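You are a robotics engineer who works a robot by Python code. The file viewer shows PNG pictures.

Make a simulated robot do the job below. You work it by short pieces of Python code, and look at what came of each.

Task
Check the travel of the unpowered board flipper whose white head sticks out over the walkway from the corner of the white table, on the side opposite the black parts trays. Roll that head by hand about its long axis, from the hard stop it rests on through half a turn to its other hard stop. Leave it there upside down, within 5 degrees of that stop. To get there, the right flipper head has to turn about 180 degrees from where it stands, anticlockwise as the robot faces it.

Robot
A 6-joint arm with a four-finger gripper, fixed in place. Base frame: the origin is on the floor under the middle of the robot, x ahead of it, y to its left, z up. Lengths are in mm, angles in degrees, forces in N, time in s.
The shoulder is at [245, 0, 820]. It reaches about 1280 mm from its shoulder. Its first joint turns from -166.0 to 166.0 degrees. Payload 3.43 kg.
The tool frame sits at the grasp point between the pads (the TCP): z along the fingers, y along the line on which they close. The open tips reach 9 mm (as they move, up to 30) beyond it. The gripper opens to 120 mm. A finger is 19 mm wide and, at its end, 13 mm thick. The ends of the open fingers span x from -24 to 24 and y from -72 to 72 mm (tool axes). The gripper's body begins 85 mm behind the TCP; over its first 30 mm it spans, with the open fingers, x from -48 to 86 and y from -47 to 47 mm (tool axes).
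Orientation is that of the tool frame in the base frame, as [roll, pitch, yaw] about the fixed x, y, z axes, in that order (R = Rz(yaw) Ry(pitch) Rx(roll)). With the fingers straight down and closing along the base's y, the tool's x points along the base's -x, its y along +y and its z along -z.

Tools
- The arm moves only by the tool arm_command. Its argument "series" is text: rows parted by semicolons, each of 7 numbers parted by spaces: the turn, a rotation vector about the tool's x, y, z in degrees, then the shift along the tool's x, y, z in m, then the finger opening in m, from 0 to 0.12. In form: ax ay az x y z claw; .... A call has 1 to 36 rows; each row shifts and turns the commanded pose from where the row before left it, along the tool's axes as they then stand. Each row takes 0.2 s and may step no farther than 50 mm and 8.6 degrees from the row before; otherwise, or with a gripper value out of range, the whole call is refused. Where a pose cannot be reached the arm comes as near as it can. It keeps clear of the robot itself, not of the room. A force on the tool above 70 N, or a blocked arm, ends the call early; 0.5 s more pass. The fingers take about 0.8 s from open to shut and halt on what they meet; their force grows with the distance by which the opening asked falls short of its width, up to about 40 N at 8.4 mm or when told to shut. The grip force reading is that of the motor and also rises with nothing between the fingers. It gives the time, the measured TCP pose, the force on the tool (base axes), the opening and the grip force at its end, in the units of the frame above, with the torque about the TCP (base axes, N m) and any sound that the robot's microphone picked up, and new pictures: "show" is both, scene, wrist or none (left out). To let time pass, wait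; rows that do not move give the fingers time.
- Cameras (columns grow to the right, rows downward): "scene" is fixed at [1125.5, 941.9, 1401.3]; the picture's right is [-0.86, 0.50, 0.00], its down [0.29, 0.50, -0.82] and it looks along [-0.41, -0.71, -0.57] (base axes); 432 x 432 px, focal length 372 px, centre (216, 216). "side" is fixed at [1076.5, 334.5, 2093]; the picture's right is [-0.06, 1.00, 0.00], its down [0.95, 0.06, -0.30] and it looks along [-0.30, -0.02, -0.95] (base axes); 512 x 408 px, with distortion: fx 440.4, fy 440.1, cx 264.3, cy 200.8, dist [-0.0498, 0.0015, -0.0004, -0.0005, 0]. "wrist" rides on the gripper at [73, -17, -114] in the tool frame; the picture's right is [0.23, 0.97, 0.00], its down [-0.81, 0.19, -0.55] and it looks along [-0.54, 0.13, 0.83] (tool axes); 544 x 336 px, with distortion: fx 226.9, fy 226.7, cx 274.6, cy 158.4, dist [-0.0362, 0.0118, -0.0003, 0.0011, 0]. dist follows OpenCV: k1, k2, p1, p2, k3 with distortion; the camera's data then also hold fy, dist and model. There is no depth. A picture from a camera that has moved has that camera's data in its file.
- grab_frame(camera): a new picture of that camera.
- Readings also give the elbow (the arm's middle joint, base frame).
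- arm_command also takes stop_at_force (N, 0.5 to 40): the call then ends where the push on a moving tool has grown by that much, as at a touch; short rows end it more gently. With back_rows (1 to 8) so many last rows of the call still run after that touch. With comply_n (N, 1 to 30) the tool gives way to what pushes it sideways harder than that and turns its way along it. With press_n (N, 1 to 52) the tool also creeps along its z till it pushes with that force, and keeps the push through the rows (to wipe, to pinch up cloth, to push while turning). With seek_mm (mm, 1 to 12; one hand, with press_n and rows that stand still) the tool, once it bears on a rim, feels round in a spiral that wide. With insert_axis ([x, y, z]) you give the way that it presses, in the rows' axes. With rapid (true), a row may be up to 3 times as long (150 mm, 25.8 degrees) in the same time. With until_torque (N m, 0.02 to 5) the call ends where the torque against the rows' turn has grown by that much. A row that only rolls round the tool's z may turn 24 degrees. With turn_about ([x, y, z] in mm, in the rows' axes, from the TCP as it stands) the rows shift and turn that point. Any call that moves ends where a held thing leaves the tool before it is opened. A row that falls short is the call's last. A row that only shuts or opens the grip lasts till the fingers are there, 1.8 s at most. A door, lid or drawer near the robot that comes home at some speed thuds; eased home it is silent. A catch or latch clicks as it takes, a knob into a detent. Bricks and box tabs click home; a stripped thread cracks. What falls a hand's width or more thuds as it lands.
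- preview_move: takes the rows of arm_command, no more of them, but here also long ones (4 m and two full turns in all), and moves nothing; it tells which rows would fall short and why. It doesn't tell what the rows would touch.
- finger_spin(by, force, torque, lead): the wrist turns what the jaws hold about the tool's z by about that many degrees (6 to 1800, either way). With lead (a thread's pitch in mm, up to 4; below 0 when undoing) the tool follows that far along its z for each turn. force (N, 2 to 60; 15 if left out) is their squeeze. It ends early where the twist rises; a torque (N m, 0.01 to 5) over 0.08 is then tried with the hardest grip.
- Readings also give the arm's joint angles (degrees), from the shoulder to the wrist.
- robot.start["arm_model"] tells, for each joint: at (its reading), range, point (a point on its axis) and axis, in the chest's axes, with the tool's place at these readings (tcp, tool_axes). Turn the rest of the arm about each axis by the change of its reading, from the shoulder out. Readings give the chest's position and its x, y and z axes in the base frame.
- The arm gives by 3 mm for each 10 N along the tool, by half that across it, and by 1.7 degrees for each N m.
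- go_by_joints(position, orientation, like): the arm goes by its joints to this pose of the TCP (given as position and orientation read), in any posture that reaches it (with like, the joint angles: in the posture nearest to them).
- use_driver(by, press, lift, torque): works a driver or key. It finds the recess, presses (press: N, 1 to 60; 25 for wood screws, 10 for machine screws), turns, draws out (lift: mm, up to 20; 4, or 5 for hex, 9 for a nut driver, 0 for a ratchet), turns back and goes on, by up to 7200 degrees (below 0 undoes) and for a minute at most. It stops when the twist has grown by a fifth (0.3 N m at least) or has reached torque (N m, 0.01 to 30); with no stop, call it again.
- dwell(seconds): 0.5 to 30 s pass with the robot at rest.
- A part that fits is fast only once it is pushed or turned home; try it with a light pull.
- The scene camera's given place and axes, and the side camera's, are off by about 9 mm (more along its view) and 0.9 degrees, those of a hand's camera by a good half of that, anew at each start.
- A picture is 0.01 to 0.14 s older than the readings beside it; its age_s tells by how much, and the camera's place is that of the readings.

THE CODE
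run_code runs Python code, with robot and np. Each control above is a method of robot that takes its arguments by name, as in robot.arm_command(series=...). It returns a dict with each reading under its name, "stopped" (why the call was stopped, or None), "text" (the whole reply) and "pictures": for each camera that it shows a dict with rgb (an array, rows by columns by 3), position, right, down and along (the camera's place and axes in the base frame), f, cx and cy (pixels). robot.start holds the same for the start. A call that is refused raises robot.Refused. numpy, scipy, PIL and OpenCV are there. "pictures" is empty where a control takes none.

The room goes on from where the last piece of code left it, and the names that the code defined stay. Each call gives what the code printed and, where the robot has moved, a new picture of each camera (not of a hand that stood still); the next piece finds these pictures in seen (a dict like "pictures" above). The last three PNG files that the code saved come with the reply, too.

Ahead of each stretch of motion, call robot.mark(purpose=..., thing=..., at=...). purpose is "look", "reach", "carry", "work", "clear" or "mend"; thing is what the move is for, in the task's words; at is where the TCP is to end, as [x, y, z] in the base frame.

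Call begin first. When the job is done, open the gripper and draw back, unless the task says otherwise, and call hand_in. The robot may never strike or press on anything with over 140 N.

Request:
begin()

```text
The code runs in /workdir/runs/start0.
t: 0.0
position: [263.0, 368.6, 1028.2]
orientation: [180.0, 0.0, -179.9]
wrist_force: [-0.4, -0.4, -0.2]
wrist_torque: [-0.01, 0.01, 0.0]
gripper_width: 119.6
gripper_force: 0.1
joint angles: [-87.2, -21.7, 0.0, 91.4, 0.0, 89.5, 87.2]
elbow: [233.5, -184.4, 1281.5]
chest position: [244.2, 6.3, 821.9]
chest axes: [[1.0, 0.0003, 0.0005], [-0.0003, 1.0, -0.009], [-0.0005, 0.009, 1.0]]
at 0 s; pictures: scene, wrist, side
```

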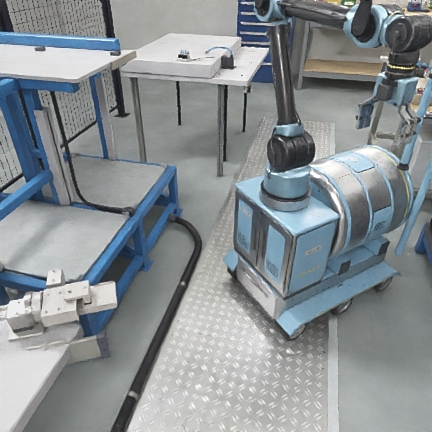

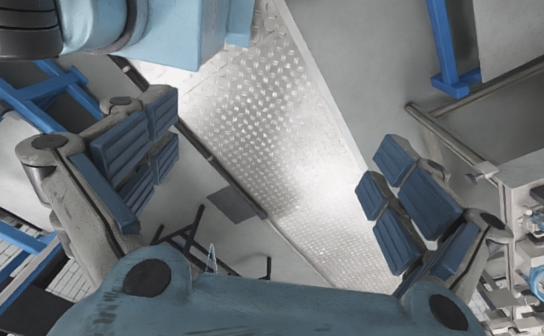

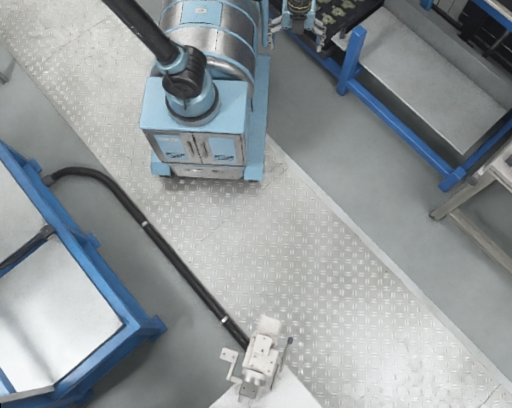

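```python
from PIL import Image
import cv2
s=robot.start
for k,v in s.items():
    if k!='pictures': print(k, v)
for c,p in s['pictures'].items():
    print(c,{k:v for k,v in p.items() if k!='rgb'})
def crop(p,box,scale,name):
    im=Image.fromarray(p['rgb']).crop(box)
    im=im.resize((int(im.width*scale),int(im.height*scale)),Image.BICUBIC); im.save(name)
crop(s['pictures']['side'],(200,295,320,408),8,'a.png')
crop(s['pictures']['scene'],(0,250,140,380),7,'b.png')
```

```text
stopped None
text t: 0.0
position: [263.0, 368.6, 1028.2]
orientation: [180.0, 0.0, -179.9]
wrist_force: [-0.4, -0.4, -0.2]
wrist_torque: [-0.01, 0.01, 0.0]
gripper_width: 119.6
gripper_force: 0.1
joint angles: [-87.2, -21.7, 0.0, 91.4, 0.0, 89.5, 87.2]
elbow: [233.5, -184.4, 1281.5]
chest position: [244.2, 6.3, 821.9]
chest axes: [[1.0, 0.0003, 0.0005], [-0.0003, 1.0, -0.009], [-0.0005, 0.009, 1.0]]
t 0.0
position [263.0, 368.6, 1028.2]
orientation [180.0, 0.0, -179.9]
wrist_force [-0.4, -0.4, -0.2]
wrist_torque [-0.01, 0.01, 0.0]
gripper_width 119.6
gripper_force 0.1
joint angles [-87.2, -21.7, 0.0, 91.4, 0.0, 89.5, 87.2]
elbow [233.5, -184.4, 1281.5]
chest position [244.2, 6.3, 821.9]
chest axes [[1.0, 0.0003, 0.0005], [-0.0003, 1.0, -0.009], [-0.0005, 0.009, 1.0]]
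arm_model {'at': [-87.2, -21.7, 0.0, 91.45, 0.03, 89.52, 87.16], 'range': [[-164.0, 164.0], [-52.0, 84.0], [0.0, 0.0], [28.0, 167.0], [-164.0, 164.0], [-115.0, 115.0], [-172.0, 172.0]], 'point': [[0.3, -5.9, -161.9], [0.4, -7.4, -1.9], [-2.2, -63.8, 136.4], [-8.3, -195.6, 459.3], [13.2, 245.6, 452.1], [18.1, 345.5, 453.0], [18.1, 346.6, 388.0]], 'axis': [[-0.0005, 0.009, -1.0], [0.0, 0.0, 0.0], [0.0, 0.0, 0.0], [0.0, 0.0, 0.0], [0.0489, 0.9988, 0.009], [-0.9988, 0.0489, 0.0015], [-0.0006, 0.0173, -0.9999]], 'slides': [False, False, False, False, False, False, False], 'tcp': [18.0, 349.7, 210.0], 'tool_axes': [[-1.0, -0.0006, 0.0006], [-0.0006, 0.9999, 0.0173], [-0.0006, 0.0173, -0.9999]]}
scene {'position': array([1125.5,  941.9, 1401.3]), 'right': array([-0.8649,  0.5019,  0.    ]), 'down': array([ 0.2875,  0.4953, -0.8198]), 'along': array([-0.4115, -0.709 , -0.5727]), 'f': 372.4, 'cx': 216.0, 'cy': 216.0, 'age_s': 0.021}
wrist {'position': array([ 189.1,  351. , 1143.3]), 'right': array([-0.2304,  0.9731, -0.0011]), 'down': array([0.8102, 0.1925, 0.5536]), 'along': array([ 0.5389,  0.1267, -0.8328]), 'f': 226.9, 'cx': 274.6, 'cy': 158.4, 'fy': 226.7, 'dist': array([-0.0362,  0.0118, -0.0003,  0.0011,  0.    ]), 'model': 'radial', 'age_s': 0.022}
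side {'position': array([1076.5,  334.5, 2093. ]), 'right': array([-0.0627,  0.998 ,  0.    ]), 'down': array([ 0.9508,  0.0597, -0.3039]), 'along': array([-0.3033, -0.019 , -0.9527]), 'f': 440.4, 'cx': 264.3, 'cy': 200.8, 'fy': 440.1, 'dist': array([-0.0498,  0.0015, -0.0004, -0.0005,  0.    ]), 'model': 'radial', 'age_s': 0.036}
at 0 s; pictures: a.png, b.png
```

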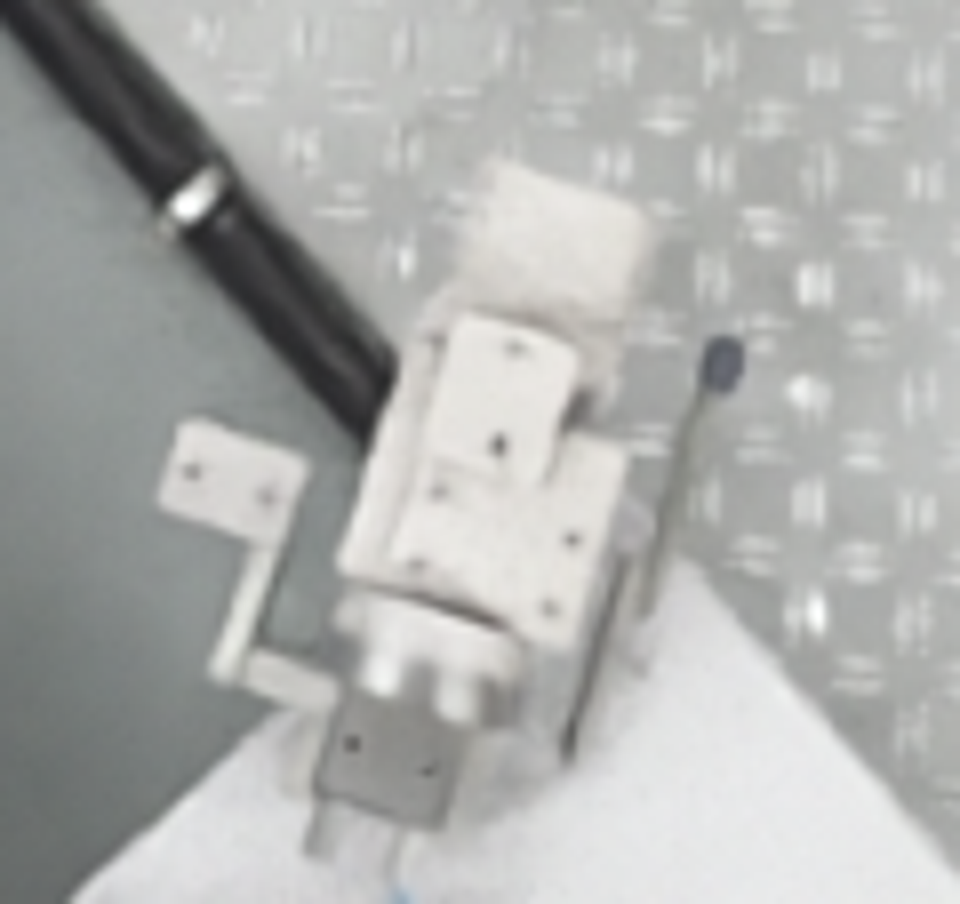

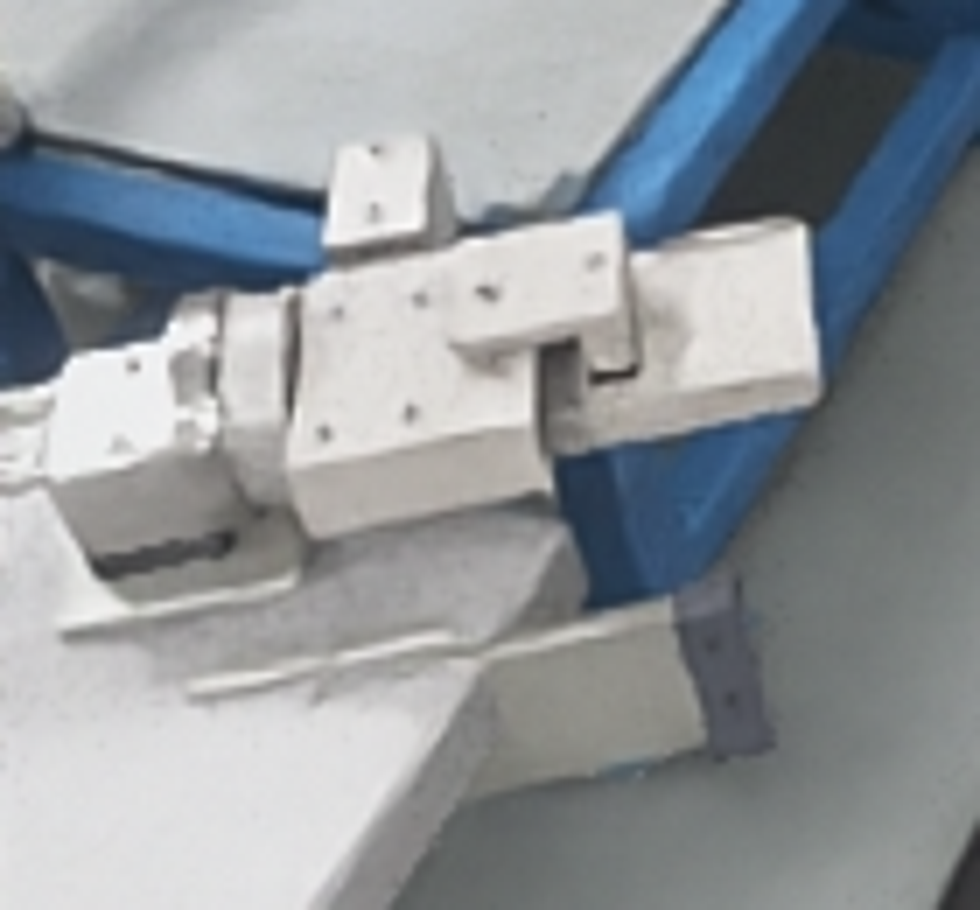

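```python
def ray(p,u,v):
    K=np.array([[p['f'],0,p['cx']],[0,p.get('fy',p['f']),p['cy']],[0,0,1.]])
    d=np.array(p.get('dist',np.zeros(5)),float)
    x,y=cv2.undistortPoints(np.array([[[u,v]]],float),K,d)[0,0]
    r=np.array(p['right'])*x+np.array(p['down'])*y+np.array(p['along'])
    return np.array(p['position'],float), r/np.linalg.norm(r)
def tri(rays):
    A=np.zeros((3,3));b=np.zeros(3)
    for o,d in rays:
        M=np.eye(3)-np.outer(d,d);A+=M;b+=M@o
    X=np.linalg.solve(A,b)
    return X,[float(np.linalg.norm(np.cross(X-o,d))) for o,d in rays]
def proj(p,X):
    X=np.atleast_2d(np.array(X,float))-np.array(p['position'])
    C=np.stack([X@np.array(p['right']),X@np.array(p['down']),X@np.array(p['along'])],1)
    K=np.array([[p['f'],0,p['cx']],[0,p.get('fy',p['f']),p['cy']],[0,0,1.]])
    return cv2.projectPoints(C,np.zeros(3),np.zeros(3),K,np.array(p.get('dist',np.zeros(5)),float))[0][:,0]
S0=s['pictures']['side'];C0=s['pictures']['scene']
pairs={'clampscrew_tip':((515,347),(596,261)),'clampscrew2':((499,443),(487,292)),
'b1':((440,490),(420,298)),'b2':((418,565),(336,311)),'b3':((572,538),(410,412)),'b4':((548,607),(324,432)),
'tipR':((500,160),(805,222)),'tipL':((650,212),(815,375)),
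's1':((192,470),(376,150)),'s2':((266,494),(375,211)),'h1':((352,743),(133,366)),'h2':((428,769),(121,443)),
'bodyFL':((628,452),(533,425)),'bodyBL':((565,645),(293,467)),'clampFR':((462,312),(618,212)),'clampFL':((580,345),(622,312)),
'blue':((725,362),(705,595)),'tablecorner':((640,505),(560,520))}
P={}
for k,(a,b) in pairs.items():
    X,e=tri([ray(S0,200+a[0]/8-.5,295+a[1]/8-.5),ray(C0,b[0]/7-.5,250+b[1]/7-.5)])
    P[k]=X;print(k,X.round(1),np.round(e,1))
```

```text
clampscrew_tip [1077.8  332.6  840.3] [7.9 7.9]
clampscrew2 [1108.9  329.4  840.5] [7.4 7.4]
b1 [1126.   310.4  830. ] [7.7 7.7]
b2 [1149.5  304.8  831.4] [6.6 6.6]
b3 [1138.   356.2  832.1] [7. 7.]
b4 [1160.5  349.6  830.1] [6.8 6.8]
tipR [1014.9  322.8  816.6] [8.2 8.2]
tipL [1029.7  376.8  807.5] [8.9 8.9]
s1 [1125.3  224.6  819.3] [7.7 7.7]
s2 [1131.3  250.6  817. ] [7.4 7.4]
h1 [1206.8  286.6  821.5] [5. 5.]
h2 [1213.8  312.7  818.6] [5.1 5.1]
bodyFL [1109.1  373.5  827.2] [7. 7.]
bodyBL [1171.4  356.1  828. ] [5.8 5.8]
clampFR [1067.   313.7  838.8] [7.6 7.6]
clampFL [1076.   354.6  838.3] [8.1 8.1]
blue [1078.5  408.1  771.8] [8.4 8.4]
tablecorner [1118.6  380.   794.3] [1.5 1.5]
at 0 s; pictures: none, as the robot has not moved
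```

```python
from scipy.spatial.transform import Rotation as Rot, Slerp
from scipy.optimize import least_squares
def avg(cam,n=6):
    fs=[robot.grab_frame(camera=cam)['pictures'][cam] for _ in range(n)]
    p=dict(fs[-1]);p['rgb']=np.mean([f['rgb'].astype(float) for f in fs],0).round().astype(np.uint8);return p
S1=avg('side');C1=avg('scene')
crop(S1,(200,295,320,408),8,'a.png');crop(C1,(0,250,140,380),7,'b.png')
am=s['arm_model']
ch=np.array(s['chest position']);CA=np.array(s['chest axes']).T
axes=np.array(am['axis']);pts=np.array(am['point']);q0=np.array(am['at'])
def fk(q,s2=1,s4=1):
    ax=axes.copy();ax[1]=s2*axes[5];ax[3]=s4*axes[5]
    R=np.eye(3);t=np.zeros(3)
    for i in range(7):
        if i==2: continue
        Ri=Rot.from_rotvec(ax[i]/np.linalg.norm(ax[i])*np.radians(q[i]-q0[i])).as_matrix()
        ti=pts[i]-Ri@pts[i]
        t=R@ti+t;R=R@Ri
    return ch+CA@(R@np.array(am['tcp'])+t), CA@R@np.array(am['tool_axes']).T
def ik(p,R,qi):
    def f(x):
        pp,RR=fk(np.insert(x,2,0));return np.r_[pp-p,300*Rot.from_matrix(RR@R.T).as_rotvec()]
    r=least_squares(f,np.delete(qi,2));return np.insert(r.x,2,0),r.cost
def frame(yaw,roll,pitch=0):
    a=np.array([np.cos(np.radians(yaw))*np.cos(np.radians(pitch)),np.sin(np.radians(yaw))*np.cos(np.radians(pitch)),np.sin(np.radians(pitch))])
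    x=np.cross(a,[0,0,1]);x/=np.linalg.norm(x)   # roll 0: tool x to the right
    R=np.stack([x,np.cross(a,x),a],1)
    return R@Rot.from_euler('z',roll,degrees=True).as_matrix()
print(fk(q0))
for qi in ([-36,30,0,90,120,64,0],[-36,30,0,90,-120,64,0],[-36,30,0,90,60,-64,0]):
    q=np.array(qi,float)
    for roll in (0,-90,-180,-270):
        q,c=ik(np.array([1040,345,805.]),frame(-15,roll),q);print(roll,q.round(1),round(c,3))
    print()
```

```text
(array([ 261.99009,  357.8954 , 1028.7617 ]), array([[-1.00000012e+00, -9.08620000e-04, -1.05240000e-04],
       [-8.94600000e-04,  1.00005552e+00,  8.30072000e-03],
       [ 1.05400000e-04,  8.30060000e-03, -1.00005600e+00]]))
0 [-36.1  40.4   0.   74.9 240.1  63.9  52.6] 0.0
-90 [-36.1  40.4   0.   74.9 240.1  63.9 -37.4] 0.0
-180 [ -36.1   40.4    0.    74.9  240.1   63.9 -127.4] 0.0
-270 [ -36.1   40.4    0.    74.9  240.1   63.9 -217.4] 0.0

0 [ -36.1   40.4    0.    74.9 -119.9   63.9   52.6] 0.0
-90 [ -36.1   40.4    0.    74.9 -119.9   63.9  -37.4] 0.0
-180 [ -36.1   40.4    0.    74.9 -119.9   63.9 -127.4] 0.0
-270 [ -36.1   40.4    0.    74.9 -119.9   63.9 -217.4] 0.0

0 [ -36.1   40.4    0.    74.9   60.1  -63.9 -127.4] 0.0
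-90 [ -36.1   40.4    0.    74.9   60.1  -63.9 -217.4] 0.0
-180 [ -36.1   40.4    0.    74.9   60.1  -63.9 -307.4] 0.0
-270 [ -36.1   40.4    0.    74.9   60.1  -63.9 -397.4] 0.0
at 0 s; pictures: a.png, b.png
```

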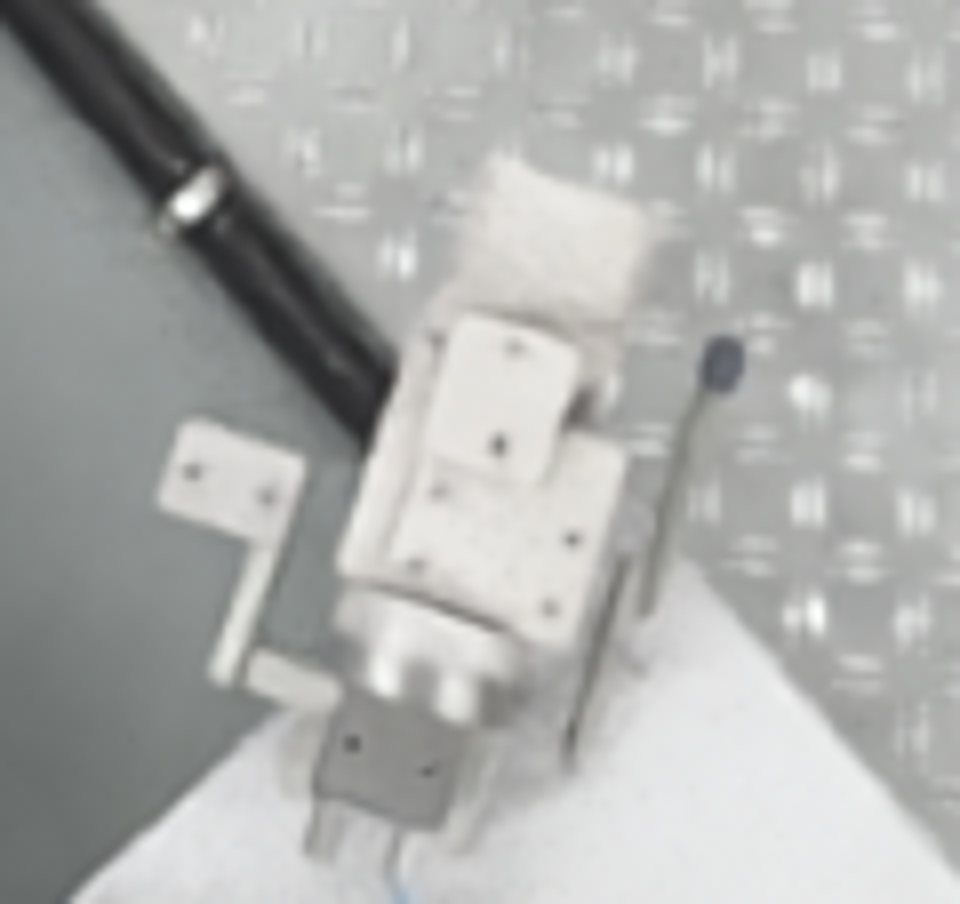

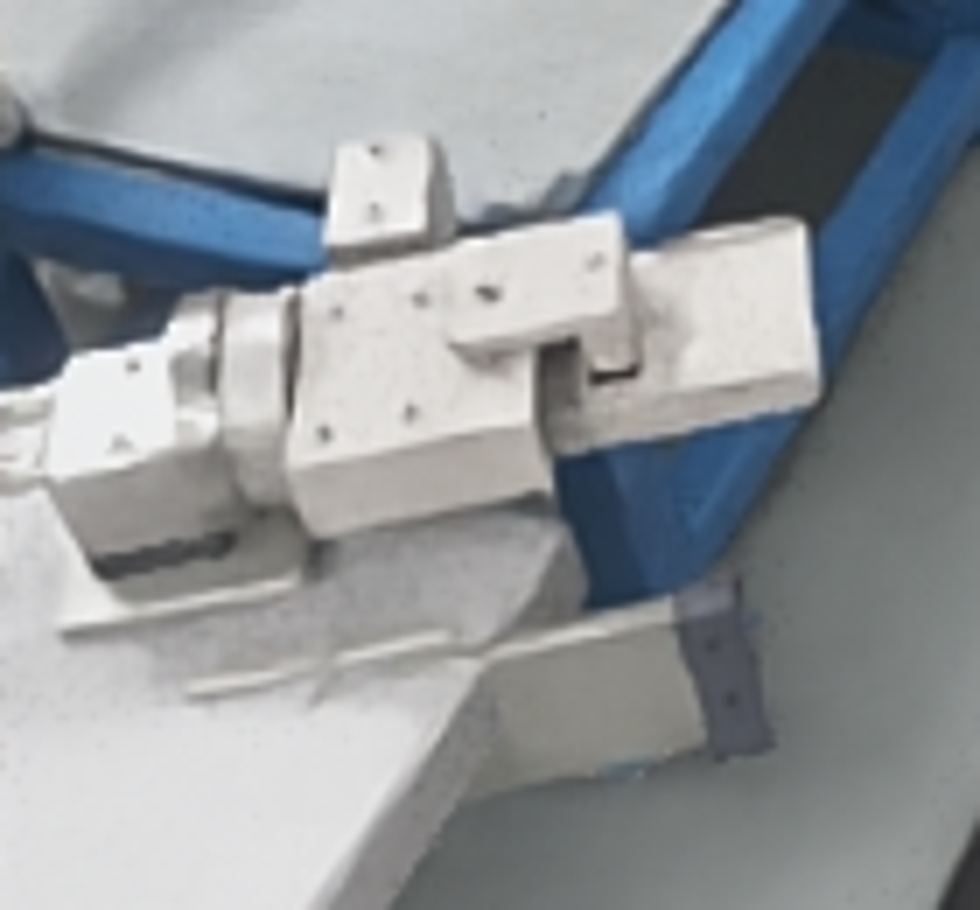

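```python
def pose(r): return np.array(r['position'],float),Rot.from_euler('xyz',r['orientation'],degrees=True).as_matrix()
def rows_from(poses,claws):
    out=[]
    for (p0,R0),(p1,R1),c in zip(poses[:-1],poses[1:],claws):
        rv=Rot.from_matrix(R0.T@R1).as_rotvec(degrees=True);d=R0.T@(p1-p0)/1000
        out.append(' '.join(f'{v:.4f}' for v in rv)+' '+' '.join(f'{v:.6f}' for v in d)+f' {c:.4f}')
    return '; '.join(out)
def ease(n,ramp=3):
    w=np.minimum(1,np.minimum(np.arange(1,n+1),np.arange(n,0,-1))/(ramp+1));return np.r_[0,np.cumsum(w)/w.sum()].clip(0,1)
def line(p0,R0,p1,R1,n,ramp=3):
    sl=Slerp([0,1],Rot.from_matrix([R0,R1]));return [(p0+(p1-p0)*u,sl(u).as_matrix()) for u in ease(n,ramp)]
p0,R0=pose(s)
Rg=frame(-15,0);a=Rg[:,2]
tip=np.array([1022,350,803.])
pre=tip-110*a
path=line(p0,R0,pre,Rg,21)
q=q0.copy()
for p,R in path[::2]+[path[-1]]:
    q,c=ik(p,R,q);print(p.round(0),q.round(0),round(c,2))
ser=rows_from(path,np.linspace(0.12,0.08,22)[1:])
print(robot.preview_move(series=ser)['text'])
```

```text
[ 263.  369. 1028.] [-87. -20.   0.  90.   0.  89.  87.] 0.0
[ 290.  369. 1019.] [-85. -18.   0.  90.  -3.  91.  82.] 0.0
[354. 370. 997.] [-80. -14.   0.  90. -10.  92.  72.] 0.0
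[426. 371. 972.] [-76.  -8.   0.  90. -20.  91.  63.] 0.0
[499. 372. 947.] [-72.  -3.   0.  90. -31.  88.  55.] 0.0
[571. 373. 922.] [-68.   3.   0.  90. -43.  84.  50.] 0.0
[644. 374. 897.] [-64.   9.   0.  91. -55.  80.  48.] 0.0
[716. 375. 872.] [-60.  15.   0.  91. -69.  75.  48.] 0.0
[789. 377. 847.] [-55.  22.   0.  90. -85.  72.  50.] 0.0
[861. 378. 822.] [ -50.   29.    0.   88. -101.   71.   53.] 0.0
[907. 378. 806.] [ -46.   34.    0.   86. -112.   72.   54.] 0.0
[916. 378. 803.] [ -45.   35.    0.   85. -114.   72.   54.] 0.0
every row is in reach
at 0 s; pictures: scene, wrist, side
```

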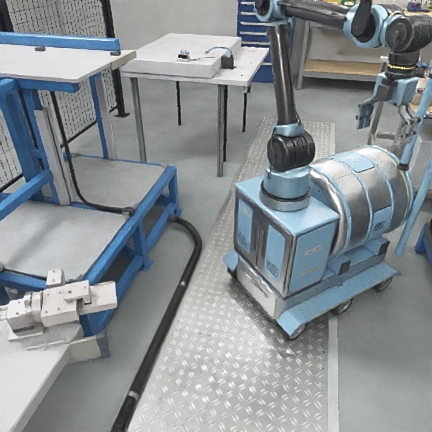

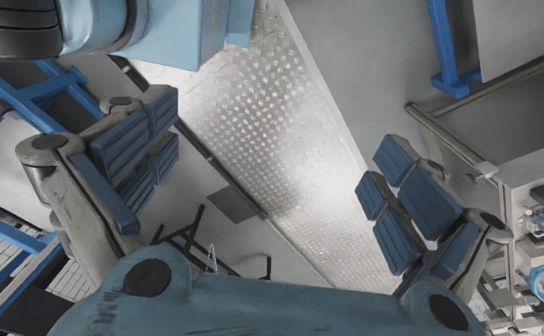

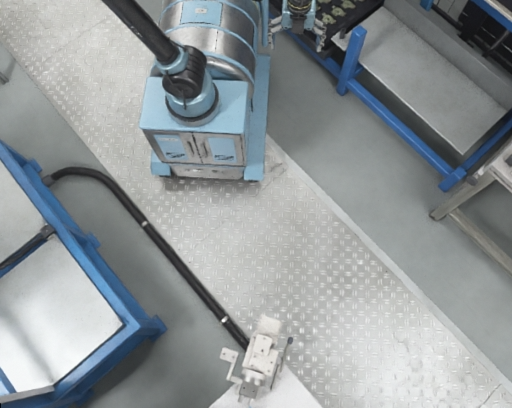

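```python
robot.mark(purpose="reach",thing="right flipper head",at=[float(v) for v in (tip+20*a).round()])
r=robot.arm_command(series=ser);print(r['text'])
r1=r
W2=avg('wrist');S2=avg('side');C2=avg('scene')
crop(W2,(0,0,544,336),2.5,'a.png');crop(S2,(200,200,340,408),5,'b.png');crop(C2,(0,200,260,380),4.5,'c.png')
```

```text
t: 5.8
position: [915.7, 376.3, 799.6]
orientation: [-90.0, 0.0, -105.0]
wrist_force: [0.1, 0.9, 0.5]
wrist_torque: [-0.03, 0.01, 0.02]
gripper_width: 79.0
gripper_force: 0.0
joint angles: [-44.8, 40.3, 0.0, 154.3, -89.9, 59.8, 0.5]
elbow: [471.8, 228.7, 1198.7]
joints allow a turn about the tool's z of: [170.0, -170.0]
chest position: [244.4, 6.2, 821.8]
chest axes: [[1.0, 0.0003, 0.0003], [-0.0003, 1.0, -0.009], [-0.0003, 0.009, 1.0]]
at 6 s; pictures: scene, wrist, side, a.png, b.png, c.png
```

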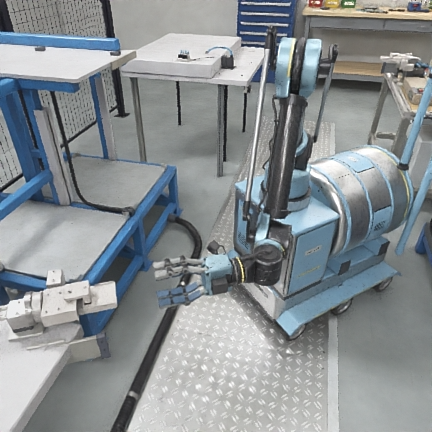

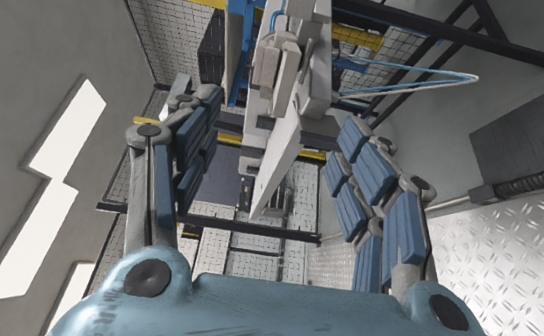

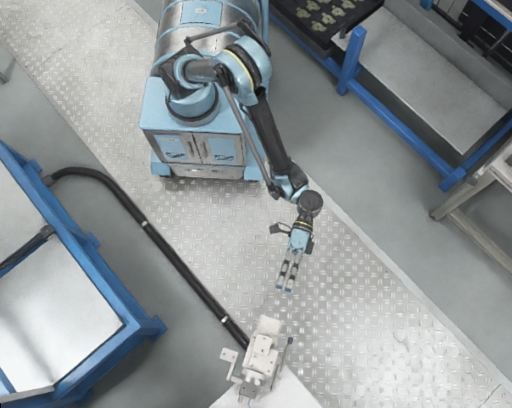

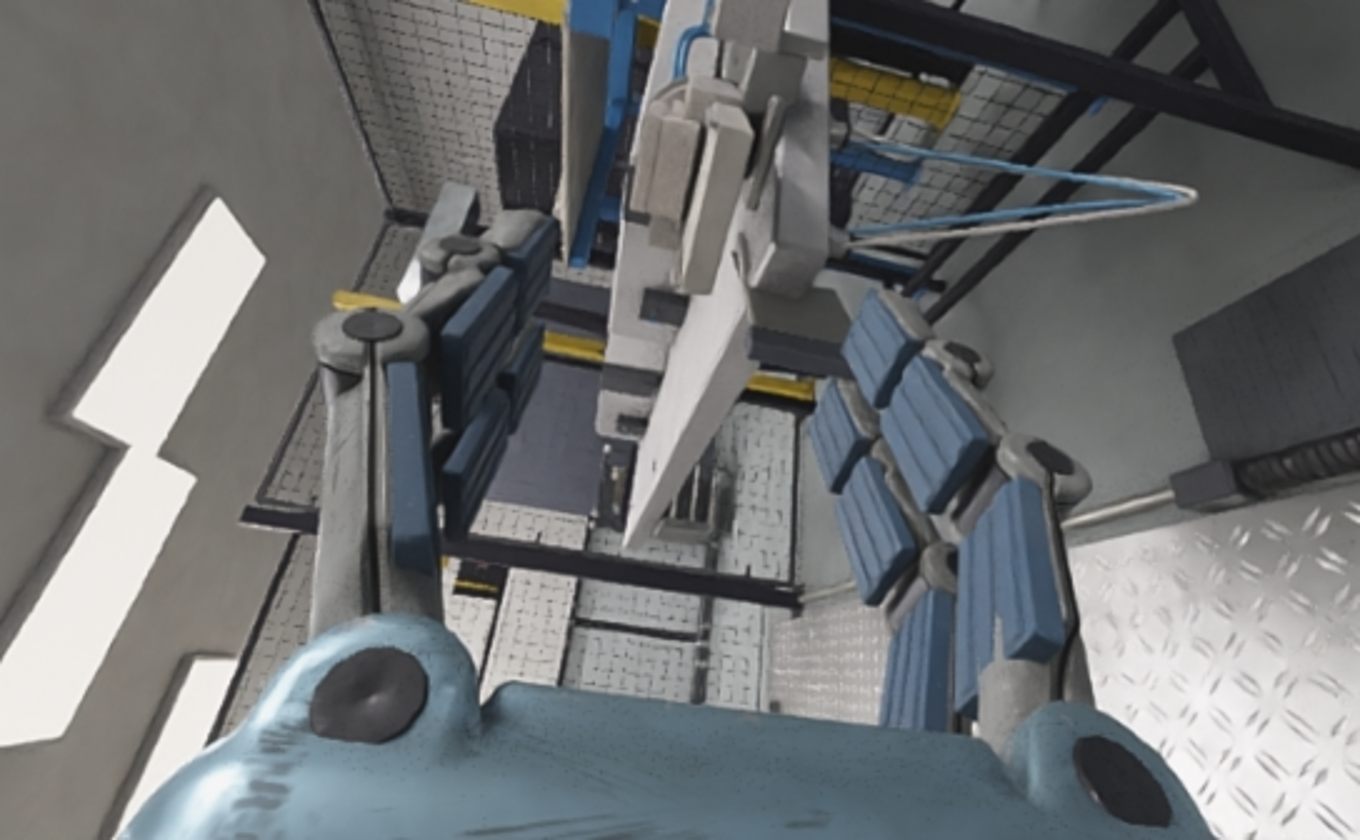

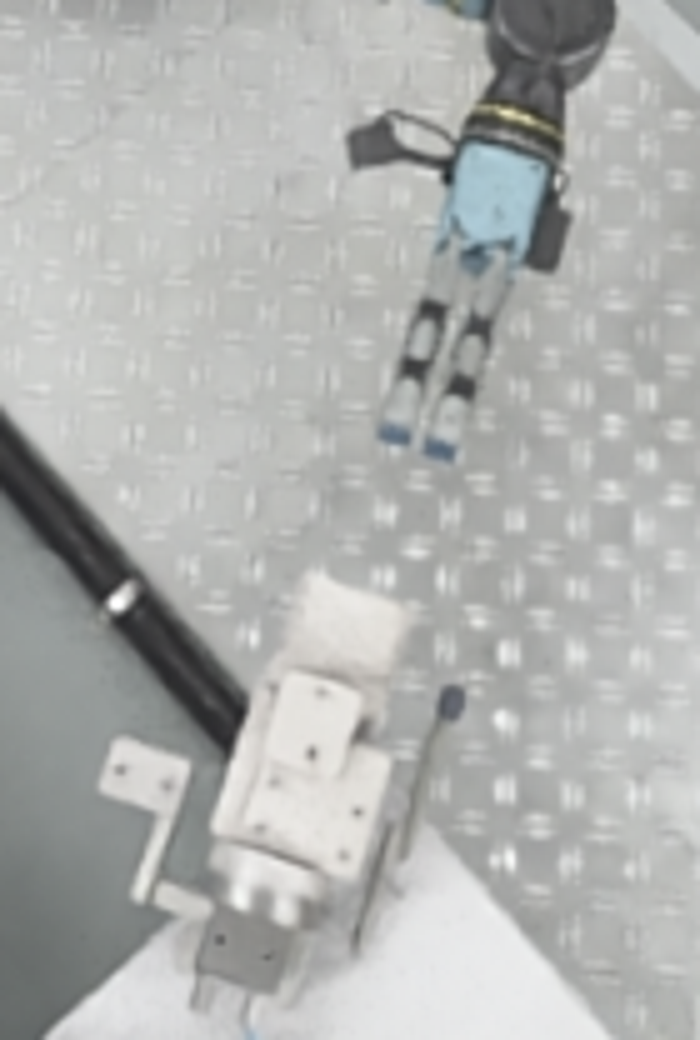

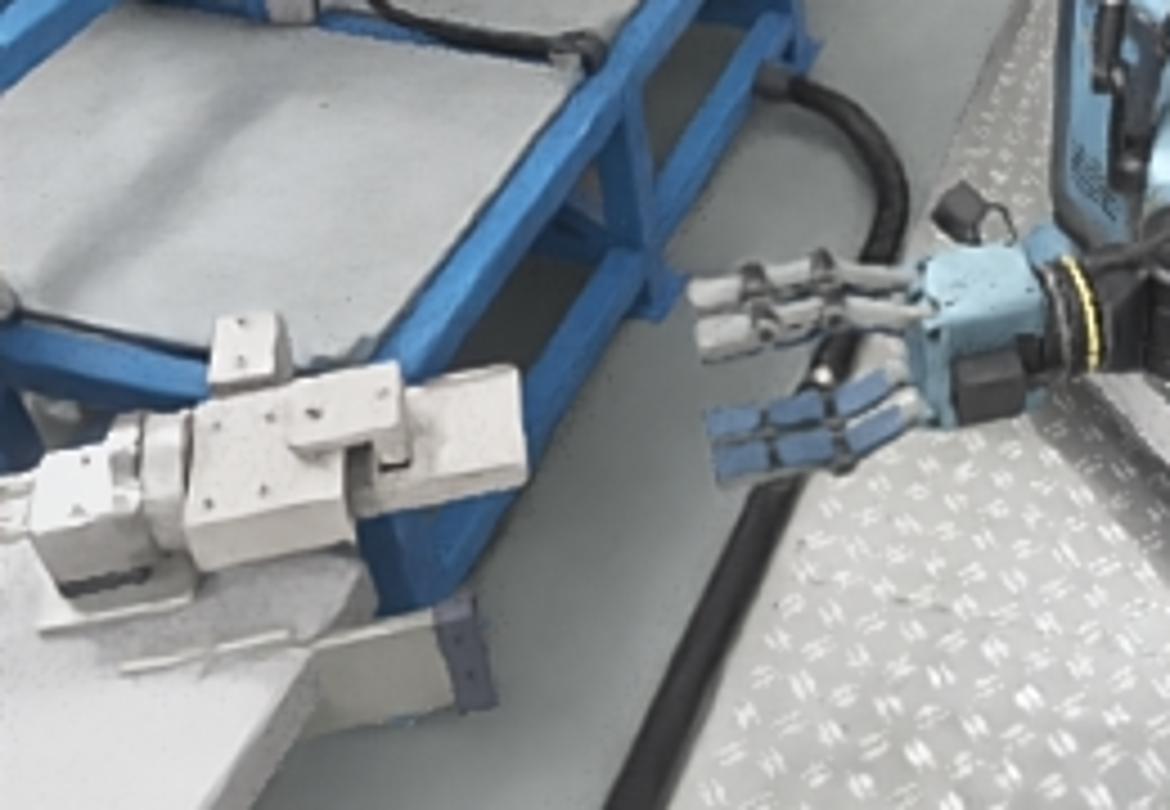

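```python
def rect(p,target,f=1500,size=(1100,800),name='a.png',up=np.array([0,0,1.])):
    o=np.array(p['position'],float);z=np.array(target,float)-o;z/=np.linalg.norm(z)
    x=np.cross(z,up);x/=np.linalg.norm(x);y=np.cross(z,x)
    W,H=size;u,v=np.meshgrid(np.arange(W),np.arange(H))
    D=((u-W/2)/f)[...,None]*x+((v-H/2)/f)[...,None]*y+z
    m=proj(p,o+100*D.reshape(-1,3)).reshape(H,W,2).astype(np.float32)
    im=cv2.remap(p['rgb'],m[...,0],m[...,1],cv2.INTER_CUBIC)
    if name: Image.fromarray(im).save(name)
    return dict(rgb=im,position=o,right=x,down=y,along=z,f=f,cx=W/2,cy=H/2)
print({k:v for k,v in W2.items() if k!='rgb'})
V2=rect(W2,[1090,325,800],f=1500)
```

```text
{'position': array([784.8, 336.7, 816.8]), 'right': array([-0.0583, -0.2228, -0.9731]), 'down': array([-0.3231,  0.9266, -0.1928]), 'along': array([ 0.9446,  0.3032, -0.126 ]), 'f': 226.9, 'cx': 274.6, 'cy': 158.4, 'fy': 226.7, 'dist': array([-0.0362,  0.0118, -0.0003,  0.0011,  0.    ]), 'model': 'radial', 'age_s': 0.024}
at 6 s; pictures: a.png
```

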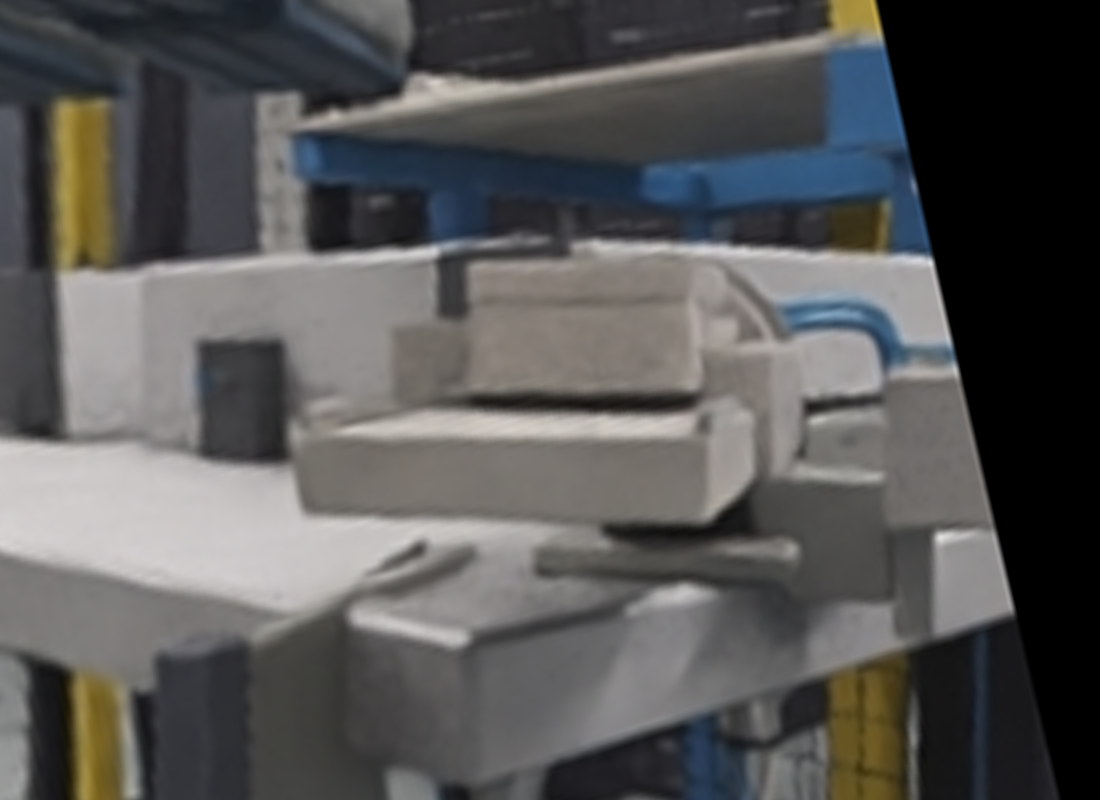

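```python
crop(W2,(160,70,400,250),5,'a.png');crop(S2,(240,260,320,360),11,'b.png');crop(C2,(90,245,210,320),10,'c.png')
```

```text
at 6 s; pictures: a.png, b.png, c.png
```

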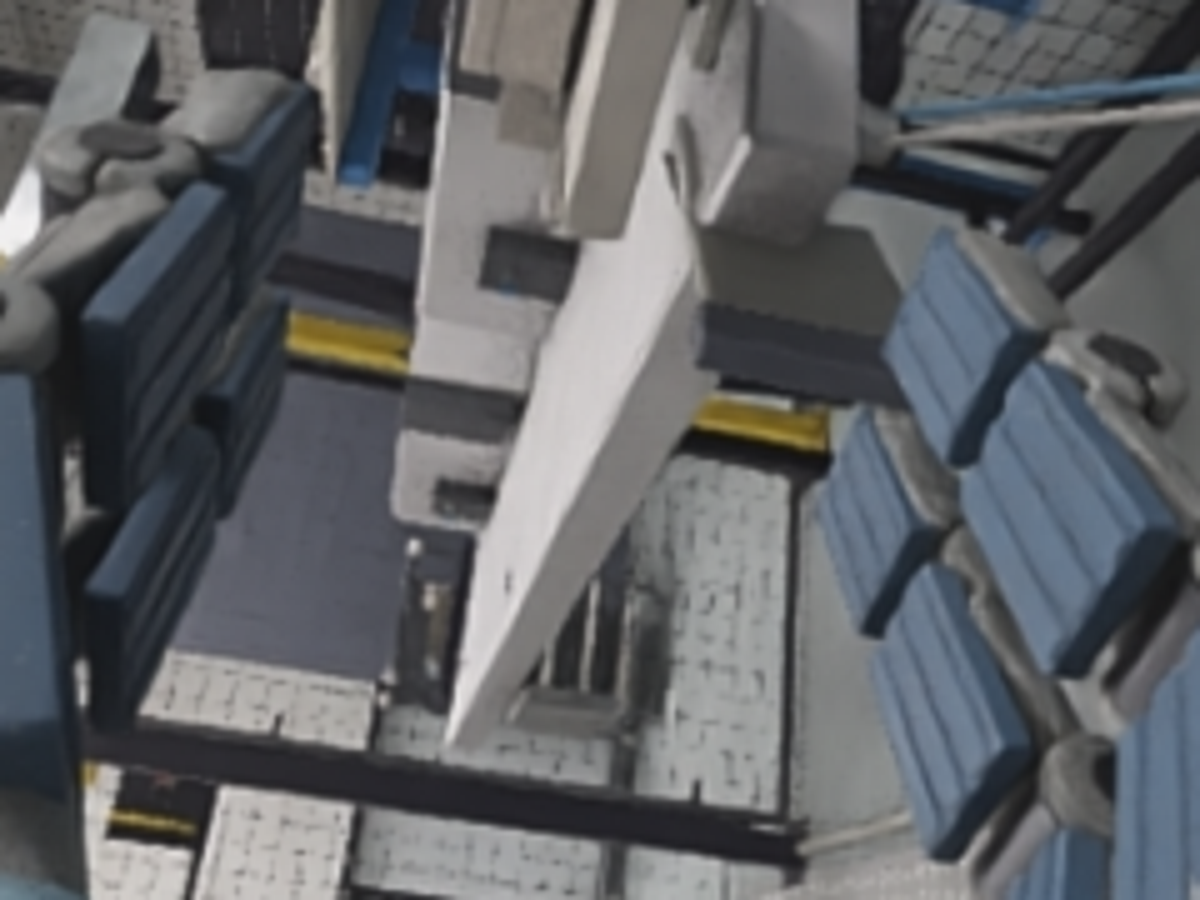

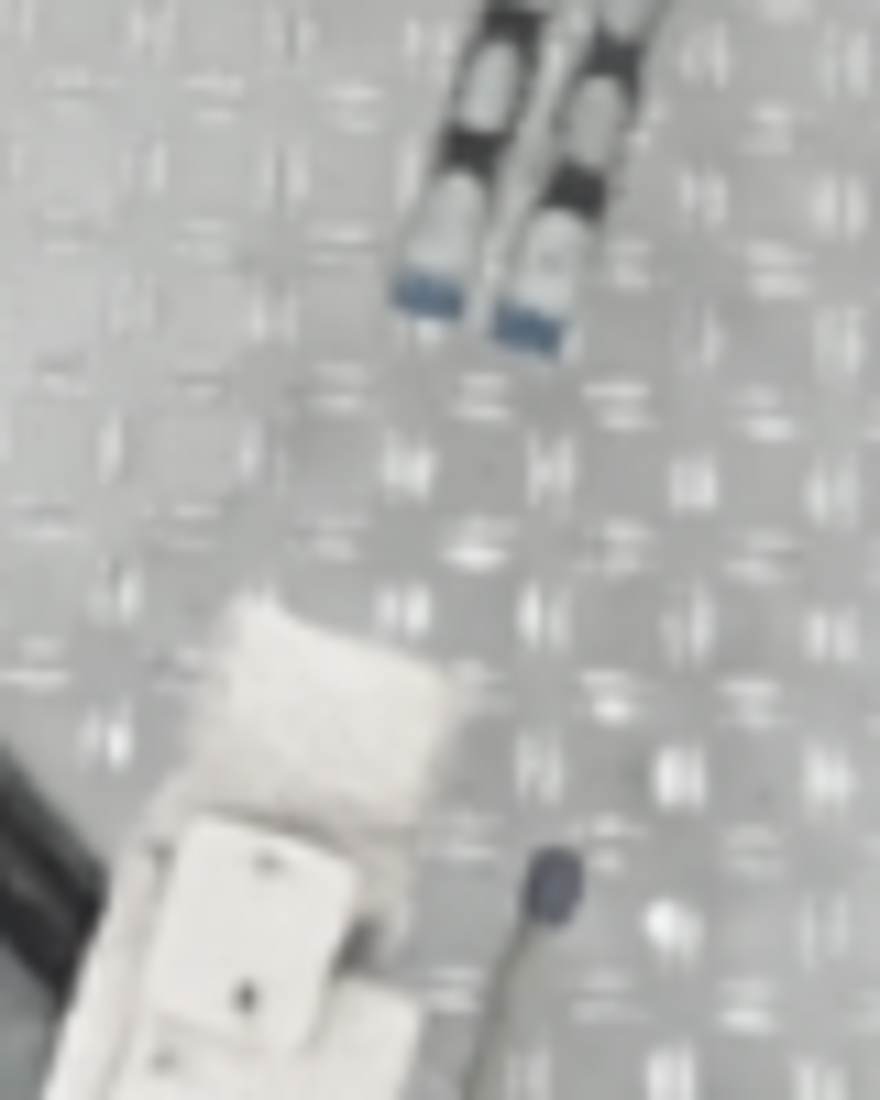

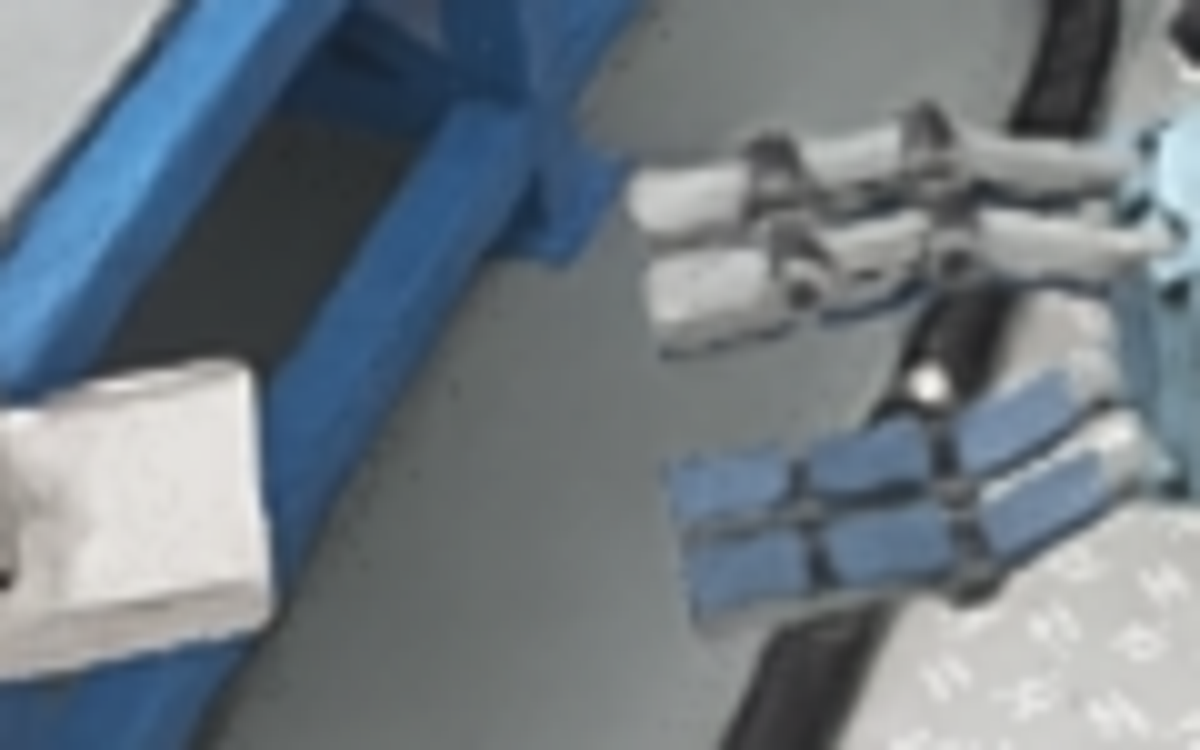

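```python
pT2,RT2=pose(r1)
def px(off,sc,xy): return np.array(off)+np.array(xy)/sc-0.5
def vpx(V,W,xy):
    o,d=ray(V,*xy);return proj(W,o+200*d)[0]
sd=lambda *xy:px((200,295),8,xy); sc=lambda *xy:px((0,250),7,xy); w2=lambda *xy:vpx(V2,W2,xy)
wa=lambda *xy:px((160,70),5,xy); sb=lambda *xy:px((240,260),11,xy); cc=lambda *xy:px((90,245),10,xy)
par=dict(ox=(1022,50),oy=(350,50),oz=(800,50),yaw=(-15,10),roll=(0,1.0),w=(31,10),t=(13,10),uc=(50,30),wc=(20,10),lc=(0,3),hc=(28,20),hcb=(3,10),
 ub0=(85,30),ub1=(150,30),wb=(36,10),lb=(0,3),hb=(18,20),hbb=(-13,20),zt=(20,10),xo=(24,1),xi=(5,1),
 us1=(58,30),us2=(90,30),ua=(112,30),ub=(136,30),ws=(24,10),uh=(195,30),wh=(14,10),hh=(12,20),lh=(0,5))
free={'blue':[1078,408,765],'corner':[1118,370,760],'s1':[1125,224,810],'s2':[1131,250,810]}
def Hp(m,u,l,h):
    R=Rot.from_euler('xz',[m['roll'],m['yaw']],degrees=True).as_matrix()
    return np.array([m['ox'],m['oy'],m['oz']])+R@np.array([u,l,h])
T2=lambda x,y,z:pT2+RT2@np.array([x,y,z])
cams={'S':('S',S2),'C':('C',C2),'W2':('W',W2)}
obs=[
(lambda m:Hp(m,0,m['w'],0),{'W2':w2(297,437),'C':cc(268,580),'S':sb(465,685)}),
(lambda m:Hp(m,0,-m['w'],0),{'W2':w2(708,440),'C':cc(250,365),'S':sb(232,605)}),
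(lambda m:Hp(m,0,m['w'],-m['t']),{'W2':w2(301,513),'C':cc(274,622)}),
(lambda m:Hp(m,0,-m['w'],-m['t']),{'W2':w2(707,526)}),
(lambda m:Hp(m,m['uc'],m['lc']+m['wc'],m['hc']),{'W2':w2(470,262),'C':sc(624,312),'S':sd(582,345)}),
(lambda m:Hp(m,m['uc'],m['lc']-m['wc'],m['hc']),{'W2':w2(694,262),'C':sc(619,211),'S':sd(460,308)}),
(lambda m:Hp(m,m['uc'],m['lc']+m['wc'],m['hcb']),{'W2':w2(470,393),'C':sc(636,368)}),
(lambda m:Hp(m,m['ub0'],m['lb']+m['wb'],m['hb']),{'W2':w2(393,328),'C':sc(533,425),'S':sd(630,450)}),
(lambda m:Hp(m,m['ub1'],m['lb']+m['wb'],m['hb']),{'C':sc(291,467),'S':sd(565,647)}),
(lambda m:Hp(m,m['ub1'],m['lb']-m['wb'],m['hb']),{'C':sc(305,280),'S':sd(338,570)}),
(lambda m:Hp(m,m['ub0'],m['lb']+m['wb'],m['hbb']),{'C':sc(552,490)}),
(lambda m:Hp(m,m['ub1'],m['lb']+m['wb'],m['hbb']),{'C':sc(315,538)}),
(lambda m:Hp(m,m['us1'],m['lc'],m['hc']),{'C':sc(596,261),'S':sd(515,347)}),
(lambda m:Hp(m,m['us2'],m['lc'],m['hc']),{'C':sc(487,292),'S':sd(499,443)}),
(lambda m:Hp(m,m['ua'],m['lb']-m['ws'],m['hb']),{'C':sc(420,298),'S':sd(440,490)}),
(lambda m:Hp(m,m['ub'],m['lb']-m['ws'],m['hb']),{'C':sc(336,311),'S':sd(418,565)}),
(lambda m:Hp(m,m['ua'],m['lb']+m['ws'],m['hb']),{'C':sc(410,412),'S':sd(572,538)}),
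(lambda m:Hp(m,m['ub'],m['lb']+m['ws'],m['hb']),{'C':sc(324,432),'S':sd(548,607)}),
(lambda m:Hp(m,m['uh'],m['lh']-m['wh'],m['hh']),{'C':sc(133,366),'S':sd(352,743)}),
(lambda m:Hp(m,m['uh'],m['lh']+m['wh'],m['hh']),{'C':sc(121,443),'S':sd(428,769)}),
(lambda m:m['blue'],{'W2':w2(200,645),'C':sc(705,600),'S':sd(723,364)}),
(lambda m:m['corner'],{'W2':w2(470,640),'C':sc(562,522)}),
(lambda m:m['s1'],{'C':sc(376,150),'S':sd(192,470)}),
(lambda m:m['s2'],{'C':sc(375,211),'S':sd(266,494)}),
(lambda m:T2(m['xo'],39.5,m['zt']),{'W2':wa(942,228),'C':cc(668,463)}),
(lambda m:T2(m['xi'],39.5,m['zt']),{'W2':wa(884,352)}),
(lambda m:T2(-m['xi'],39.5,m['zt']),{'W2':wa(866,407)}),
(lambda m:T2(-m['xo'],39.5,m['zt']),{'W2':wa(818,510),'C':cc(697,610)}),
(lambda m:T2(m['xo'],-39.5,m['zt']),{'W2':wa(312,88)}),
(lambda m:T2(m['xi'],-39.5,m['zt']),{'W2':wa(298,232)}),
(lambda m:T2(-m['xi'],-39.5,m['zt']),{'W2':wa(290,300)}),
(lambda m:T2(-m['xo'],-39.5,m['zt']),{'W2':wa(280,415),'C':cc(662,360)}),
(lambda m:T2(14.5,39.5,m['zt']),{'S':sb(423,315)}),
(lambda m:T2(-14.5,39.5,m['zt']),{'S':sb(522,350)}),
]
def adj(p,e):
    B=np.stack([p['right'],p['down'],p['along']],1);B2=B@Rot.from_rotvec(e[3:],degrees=True).as_matrix()
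    q=dict(p);q['position']=np.array(p['position'])+B@e[:3];q['right'],q['down'],q['along']=B2.T;return q
sig={'S':np.array([5,5,9,.55,.55,.55]),'C':np.array([5,5,9,.55,.55,.55]),'W':np.array([3,3,4,.35,.35,.35])}
def unpack(x):
    m={k:par[k][0]+x[i]*par[k][1] for i,k in enumerate(par)};i=len(par)
    for k in free: m[k]=np.array(free[k])+50*x[i:i+3];i+=3
    E={}
    for k in sig: E[k]=sig[k]*x[i:i+6];i+=6
    return m,E
def res(x,show=False):
    m,E=unpack(x);cs={k:adj(p,E[e]) for k,(e,p) in cams.items()};out=[]
    for j,(f,o) in enumerate(obs):
        X=f(m)
        for k,uv in o.items():
            d=proj(cs[k],X)[0]-uv;out+=list(d/0.7)
            if show and np.abs(d).max()>1: print(j,k,d.round(1))
    return np.r_[out,x]
def fit():
    sol=least_squares(res,np.zeros(len(par)+3*len(free)+18),loss='soft_l1',f_scale=1.5)
    m,E=unpack(sol.x);res(sol.x,True);sdv=np.sqrt(np.diag(np.linalg.inv(sol.jac.T@sol.jac)))
    print(', '.join(f'{k}={m[k]:.1f}±{sdv[i]*par[k][1]:.1f}' for i,k in enumerate(par)))
    print({k:m[k].round(1) for k in free},{k:v.round(2) for k,v in E.items()});return m,E
m,E=fit()
```

```text
9 S [3.1 0.7]
13 S [-1.2 -0.2]
14 S [-1.2  0.3]
15 S [-1.2 -0.3]
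16 S [-1.1 -0.3]
ox=1019.0±3.6, oy=341.1±1.2, oz=798.7±0.7, yaw=-14.4±0.7, roll=0.0±0.5, w=32.6±0.4, t=12.7±0.7, uc=52.0±1.1, wc=21.5±0.4, lc=-2.5±0.8, hc=28.4±0.8, hcb=3.9±1.0, ub0=79.9±1.3, ub1=146.0±1.4, wb=37.4±1.2, lb=6.9±1.7, hb=16.0±1.1, hbb=-13.7±2.0, zt=19.3±3.6, xo=23.2±0.3, xi=4.6±0.3, us1=58.9±1.4, us2=90.9±1.5, ua=113.3±1.3, ub=137.4±1.4, ws=23.9±0.9, uh=197.7±1.8, wh=14.4±1.0, hh=7.2±2.7, lh=-4.1±2.5
{'blue': array([1077.3,  399.4,  754. ]), 'corner': array([1106.7,  347.3,  748.4]), 's1': array([1122.6,  213.5,  806.6]), 's2': array([1128.9,  239.5,  803.9])} {'S': array([-2.03,  1.24,  3.88, -0.2 , -0.18,  0.65]), 'C': array([ 3.74, -2.65, -7.93, -0.12,  0.64,  0.04]), 'W': array([-2.12,  1.51,  3.76, -0.53, -0.05,  0.48])}
at 6 s; pictures: none, as the robot has not moved
```

```python
W0=s['pictures']['wrist']
crop(W0,(120,70,440,250),4,'a.png')
Sa=adj(S2,E['S']);Ca=adj(C2,E['C'])
def overlay(V,name,m,hs=(-5,)):
    im=V['rgb'].copy()
    def L(A,B,col):
        a,b=proj(V,[A,B]);cv2.line(im,tuple(int(round(v)) for v in a),tuple(int(round(v)) for v in b),col,1,cv2.LINE_AA)
    for h in hs:
        L(Hp(m,-20,0,h),Hp(m,260,0,h),(255,0,0))
        for u in (150,166):
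            th=np.linspace(0,2*np.pi,37)
            for t0,t1 in zip(th[:-1],th[1:]): L(Hp(m,u,32*np.cos(t0),h+32*np.sin(t0)),Hp(m,u,32*np.cos(t1),h+32*np.sin(t1)),(255,0,0))
    for l in (m['w'],-m['w']):
        for h in (0,-m['t']): L(Hp(m,0,l,h),Hp(m,80,l,h),(0,160,0))
    for h in (0,-m['t']): L(Hp(m,0,m['w'],h),Hp(m,0,-m['w'],h),(0,160,0))
    Image.fromarray(im).save(name)
ah=frame(m['yaw'],0)[:,2]
VS=rect(Sa,Hp(m,110,0,0),f=4200,size=(800,1000),name=None,up=-ah);overlay(VS,'b.png',m)
VC=rect(Ca,Hp(m,110,0,0),f=3400,size=(1100,800),name=None);overlay(VC,'c.png',m)
```

```text
at 6 s; pictures: a.png, b.png, c.png
```

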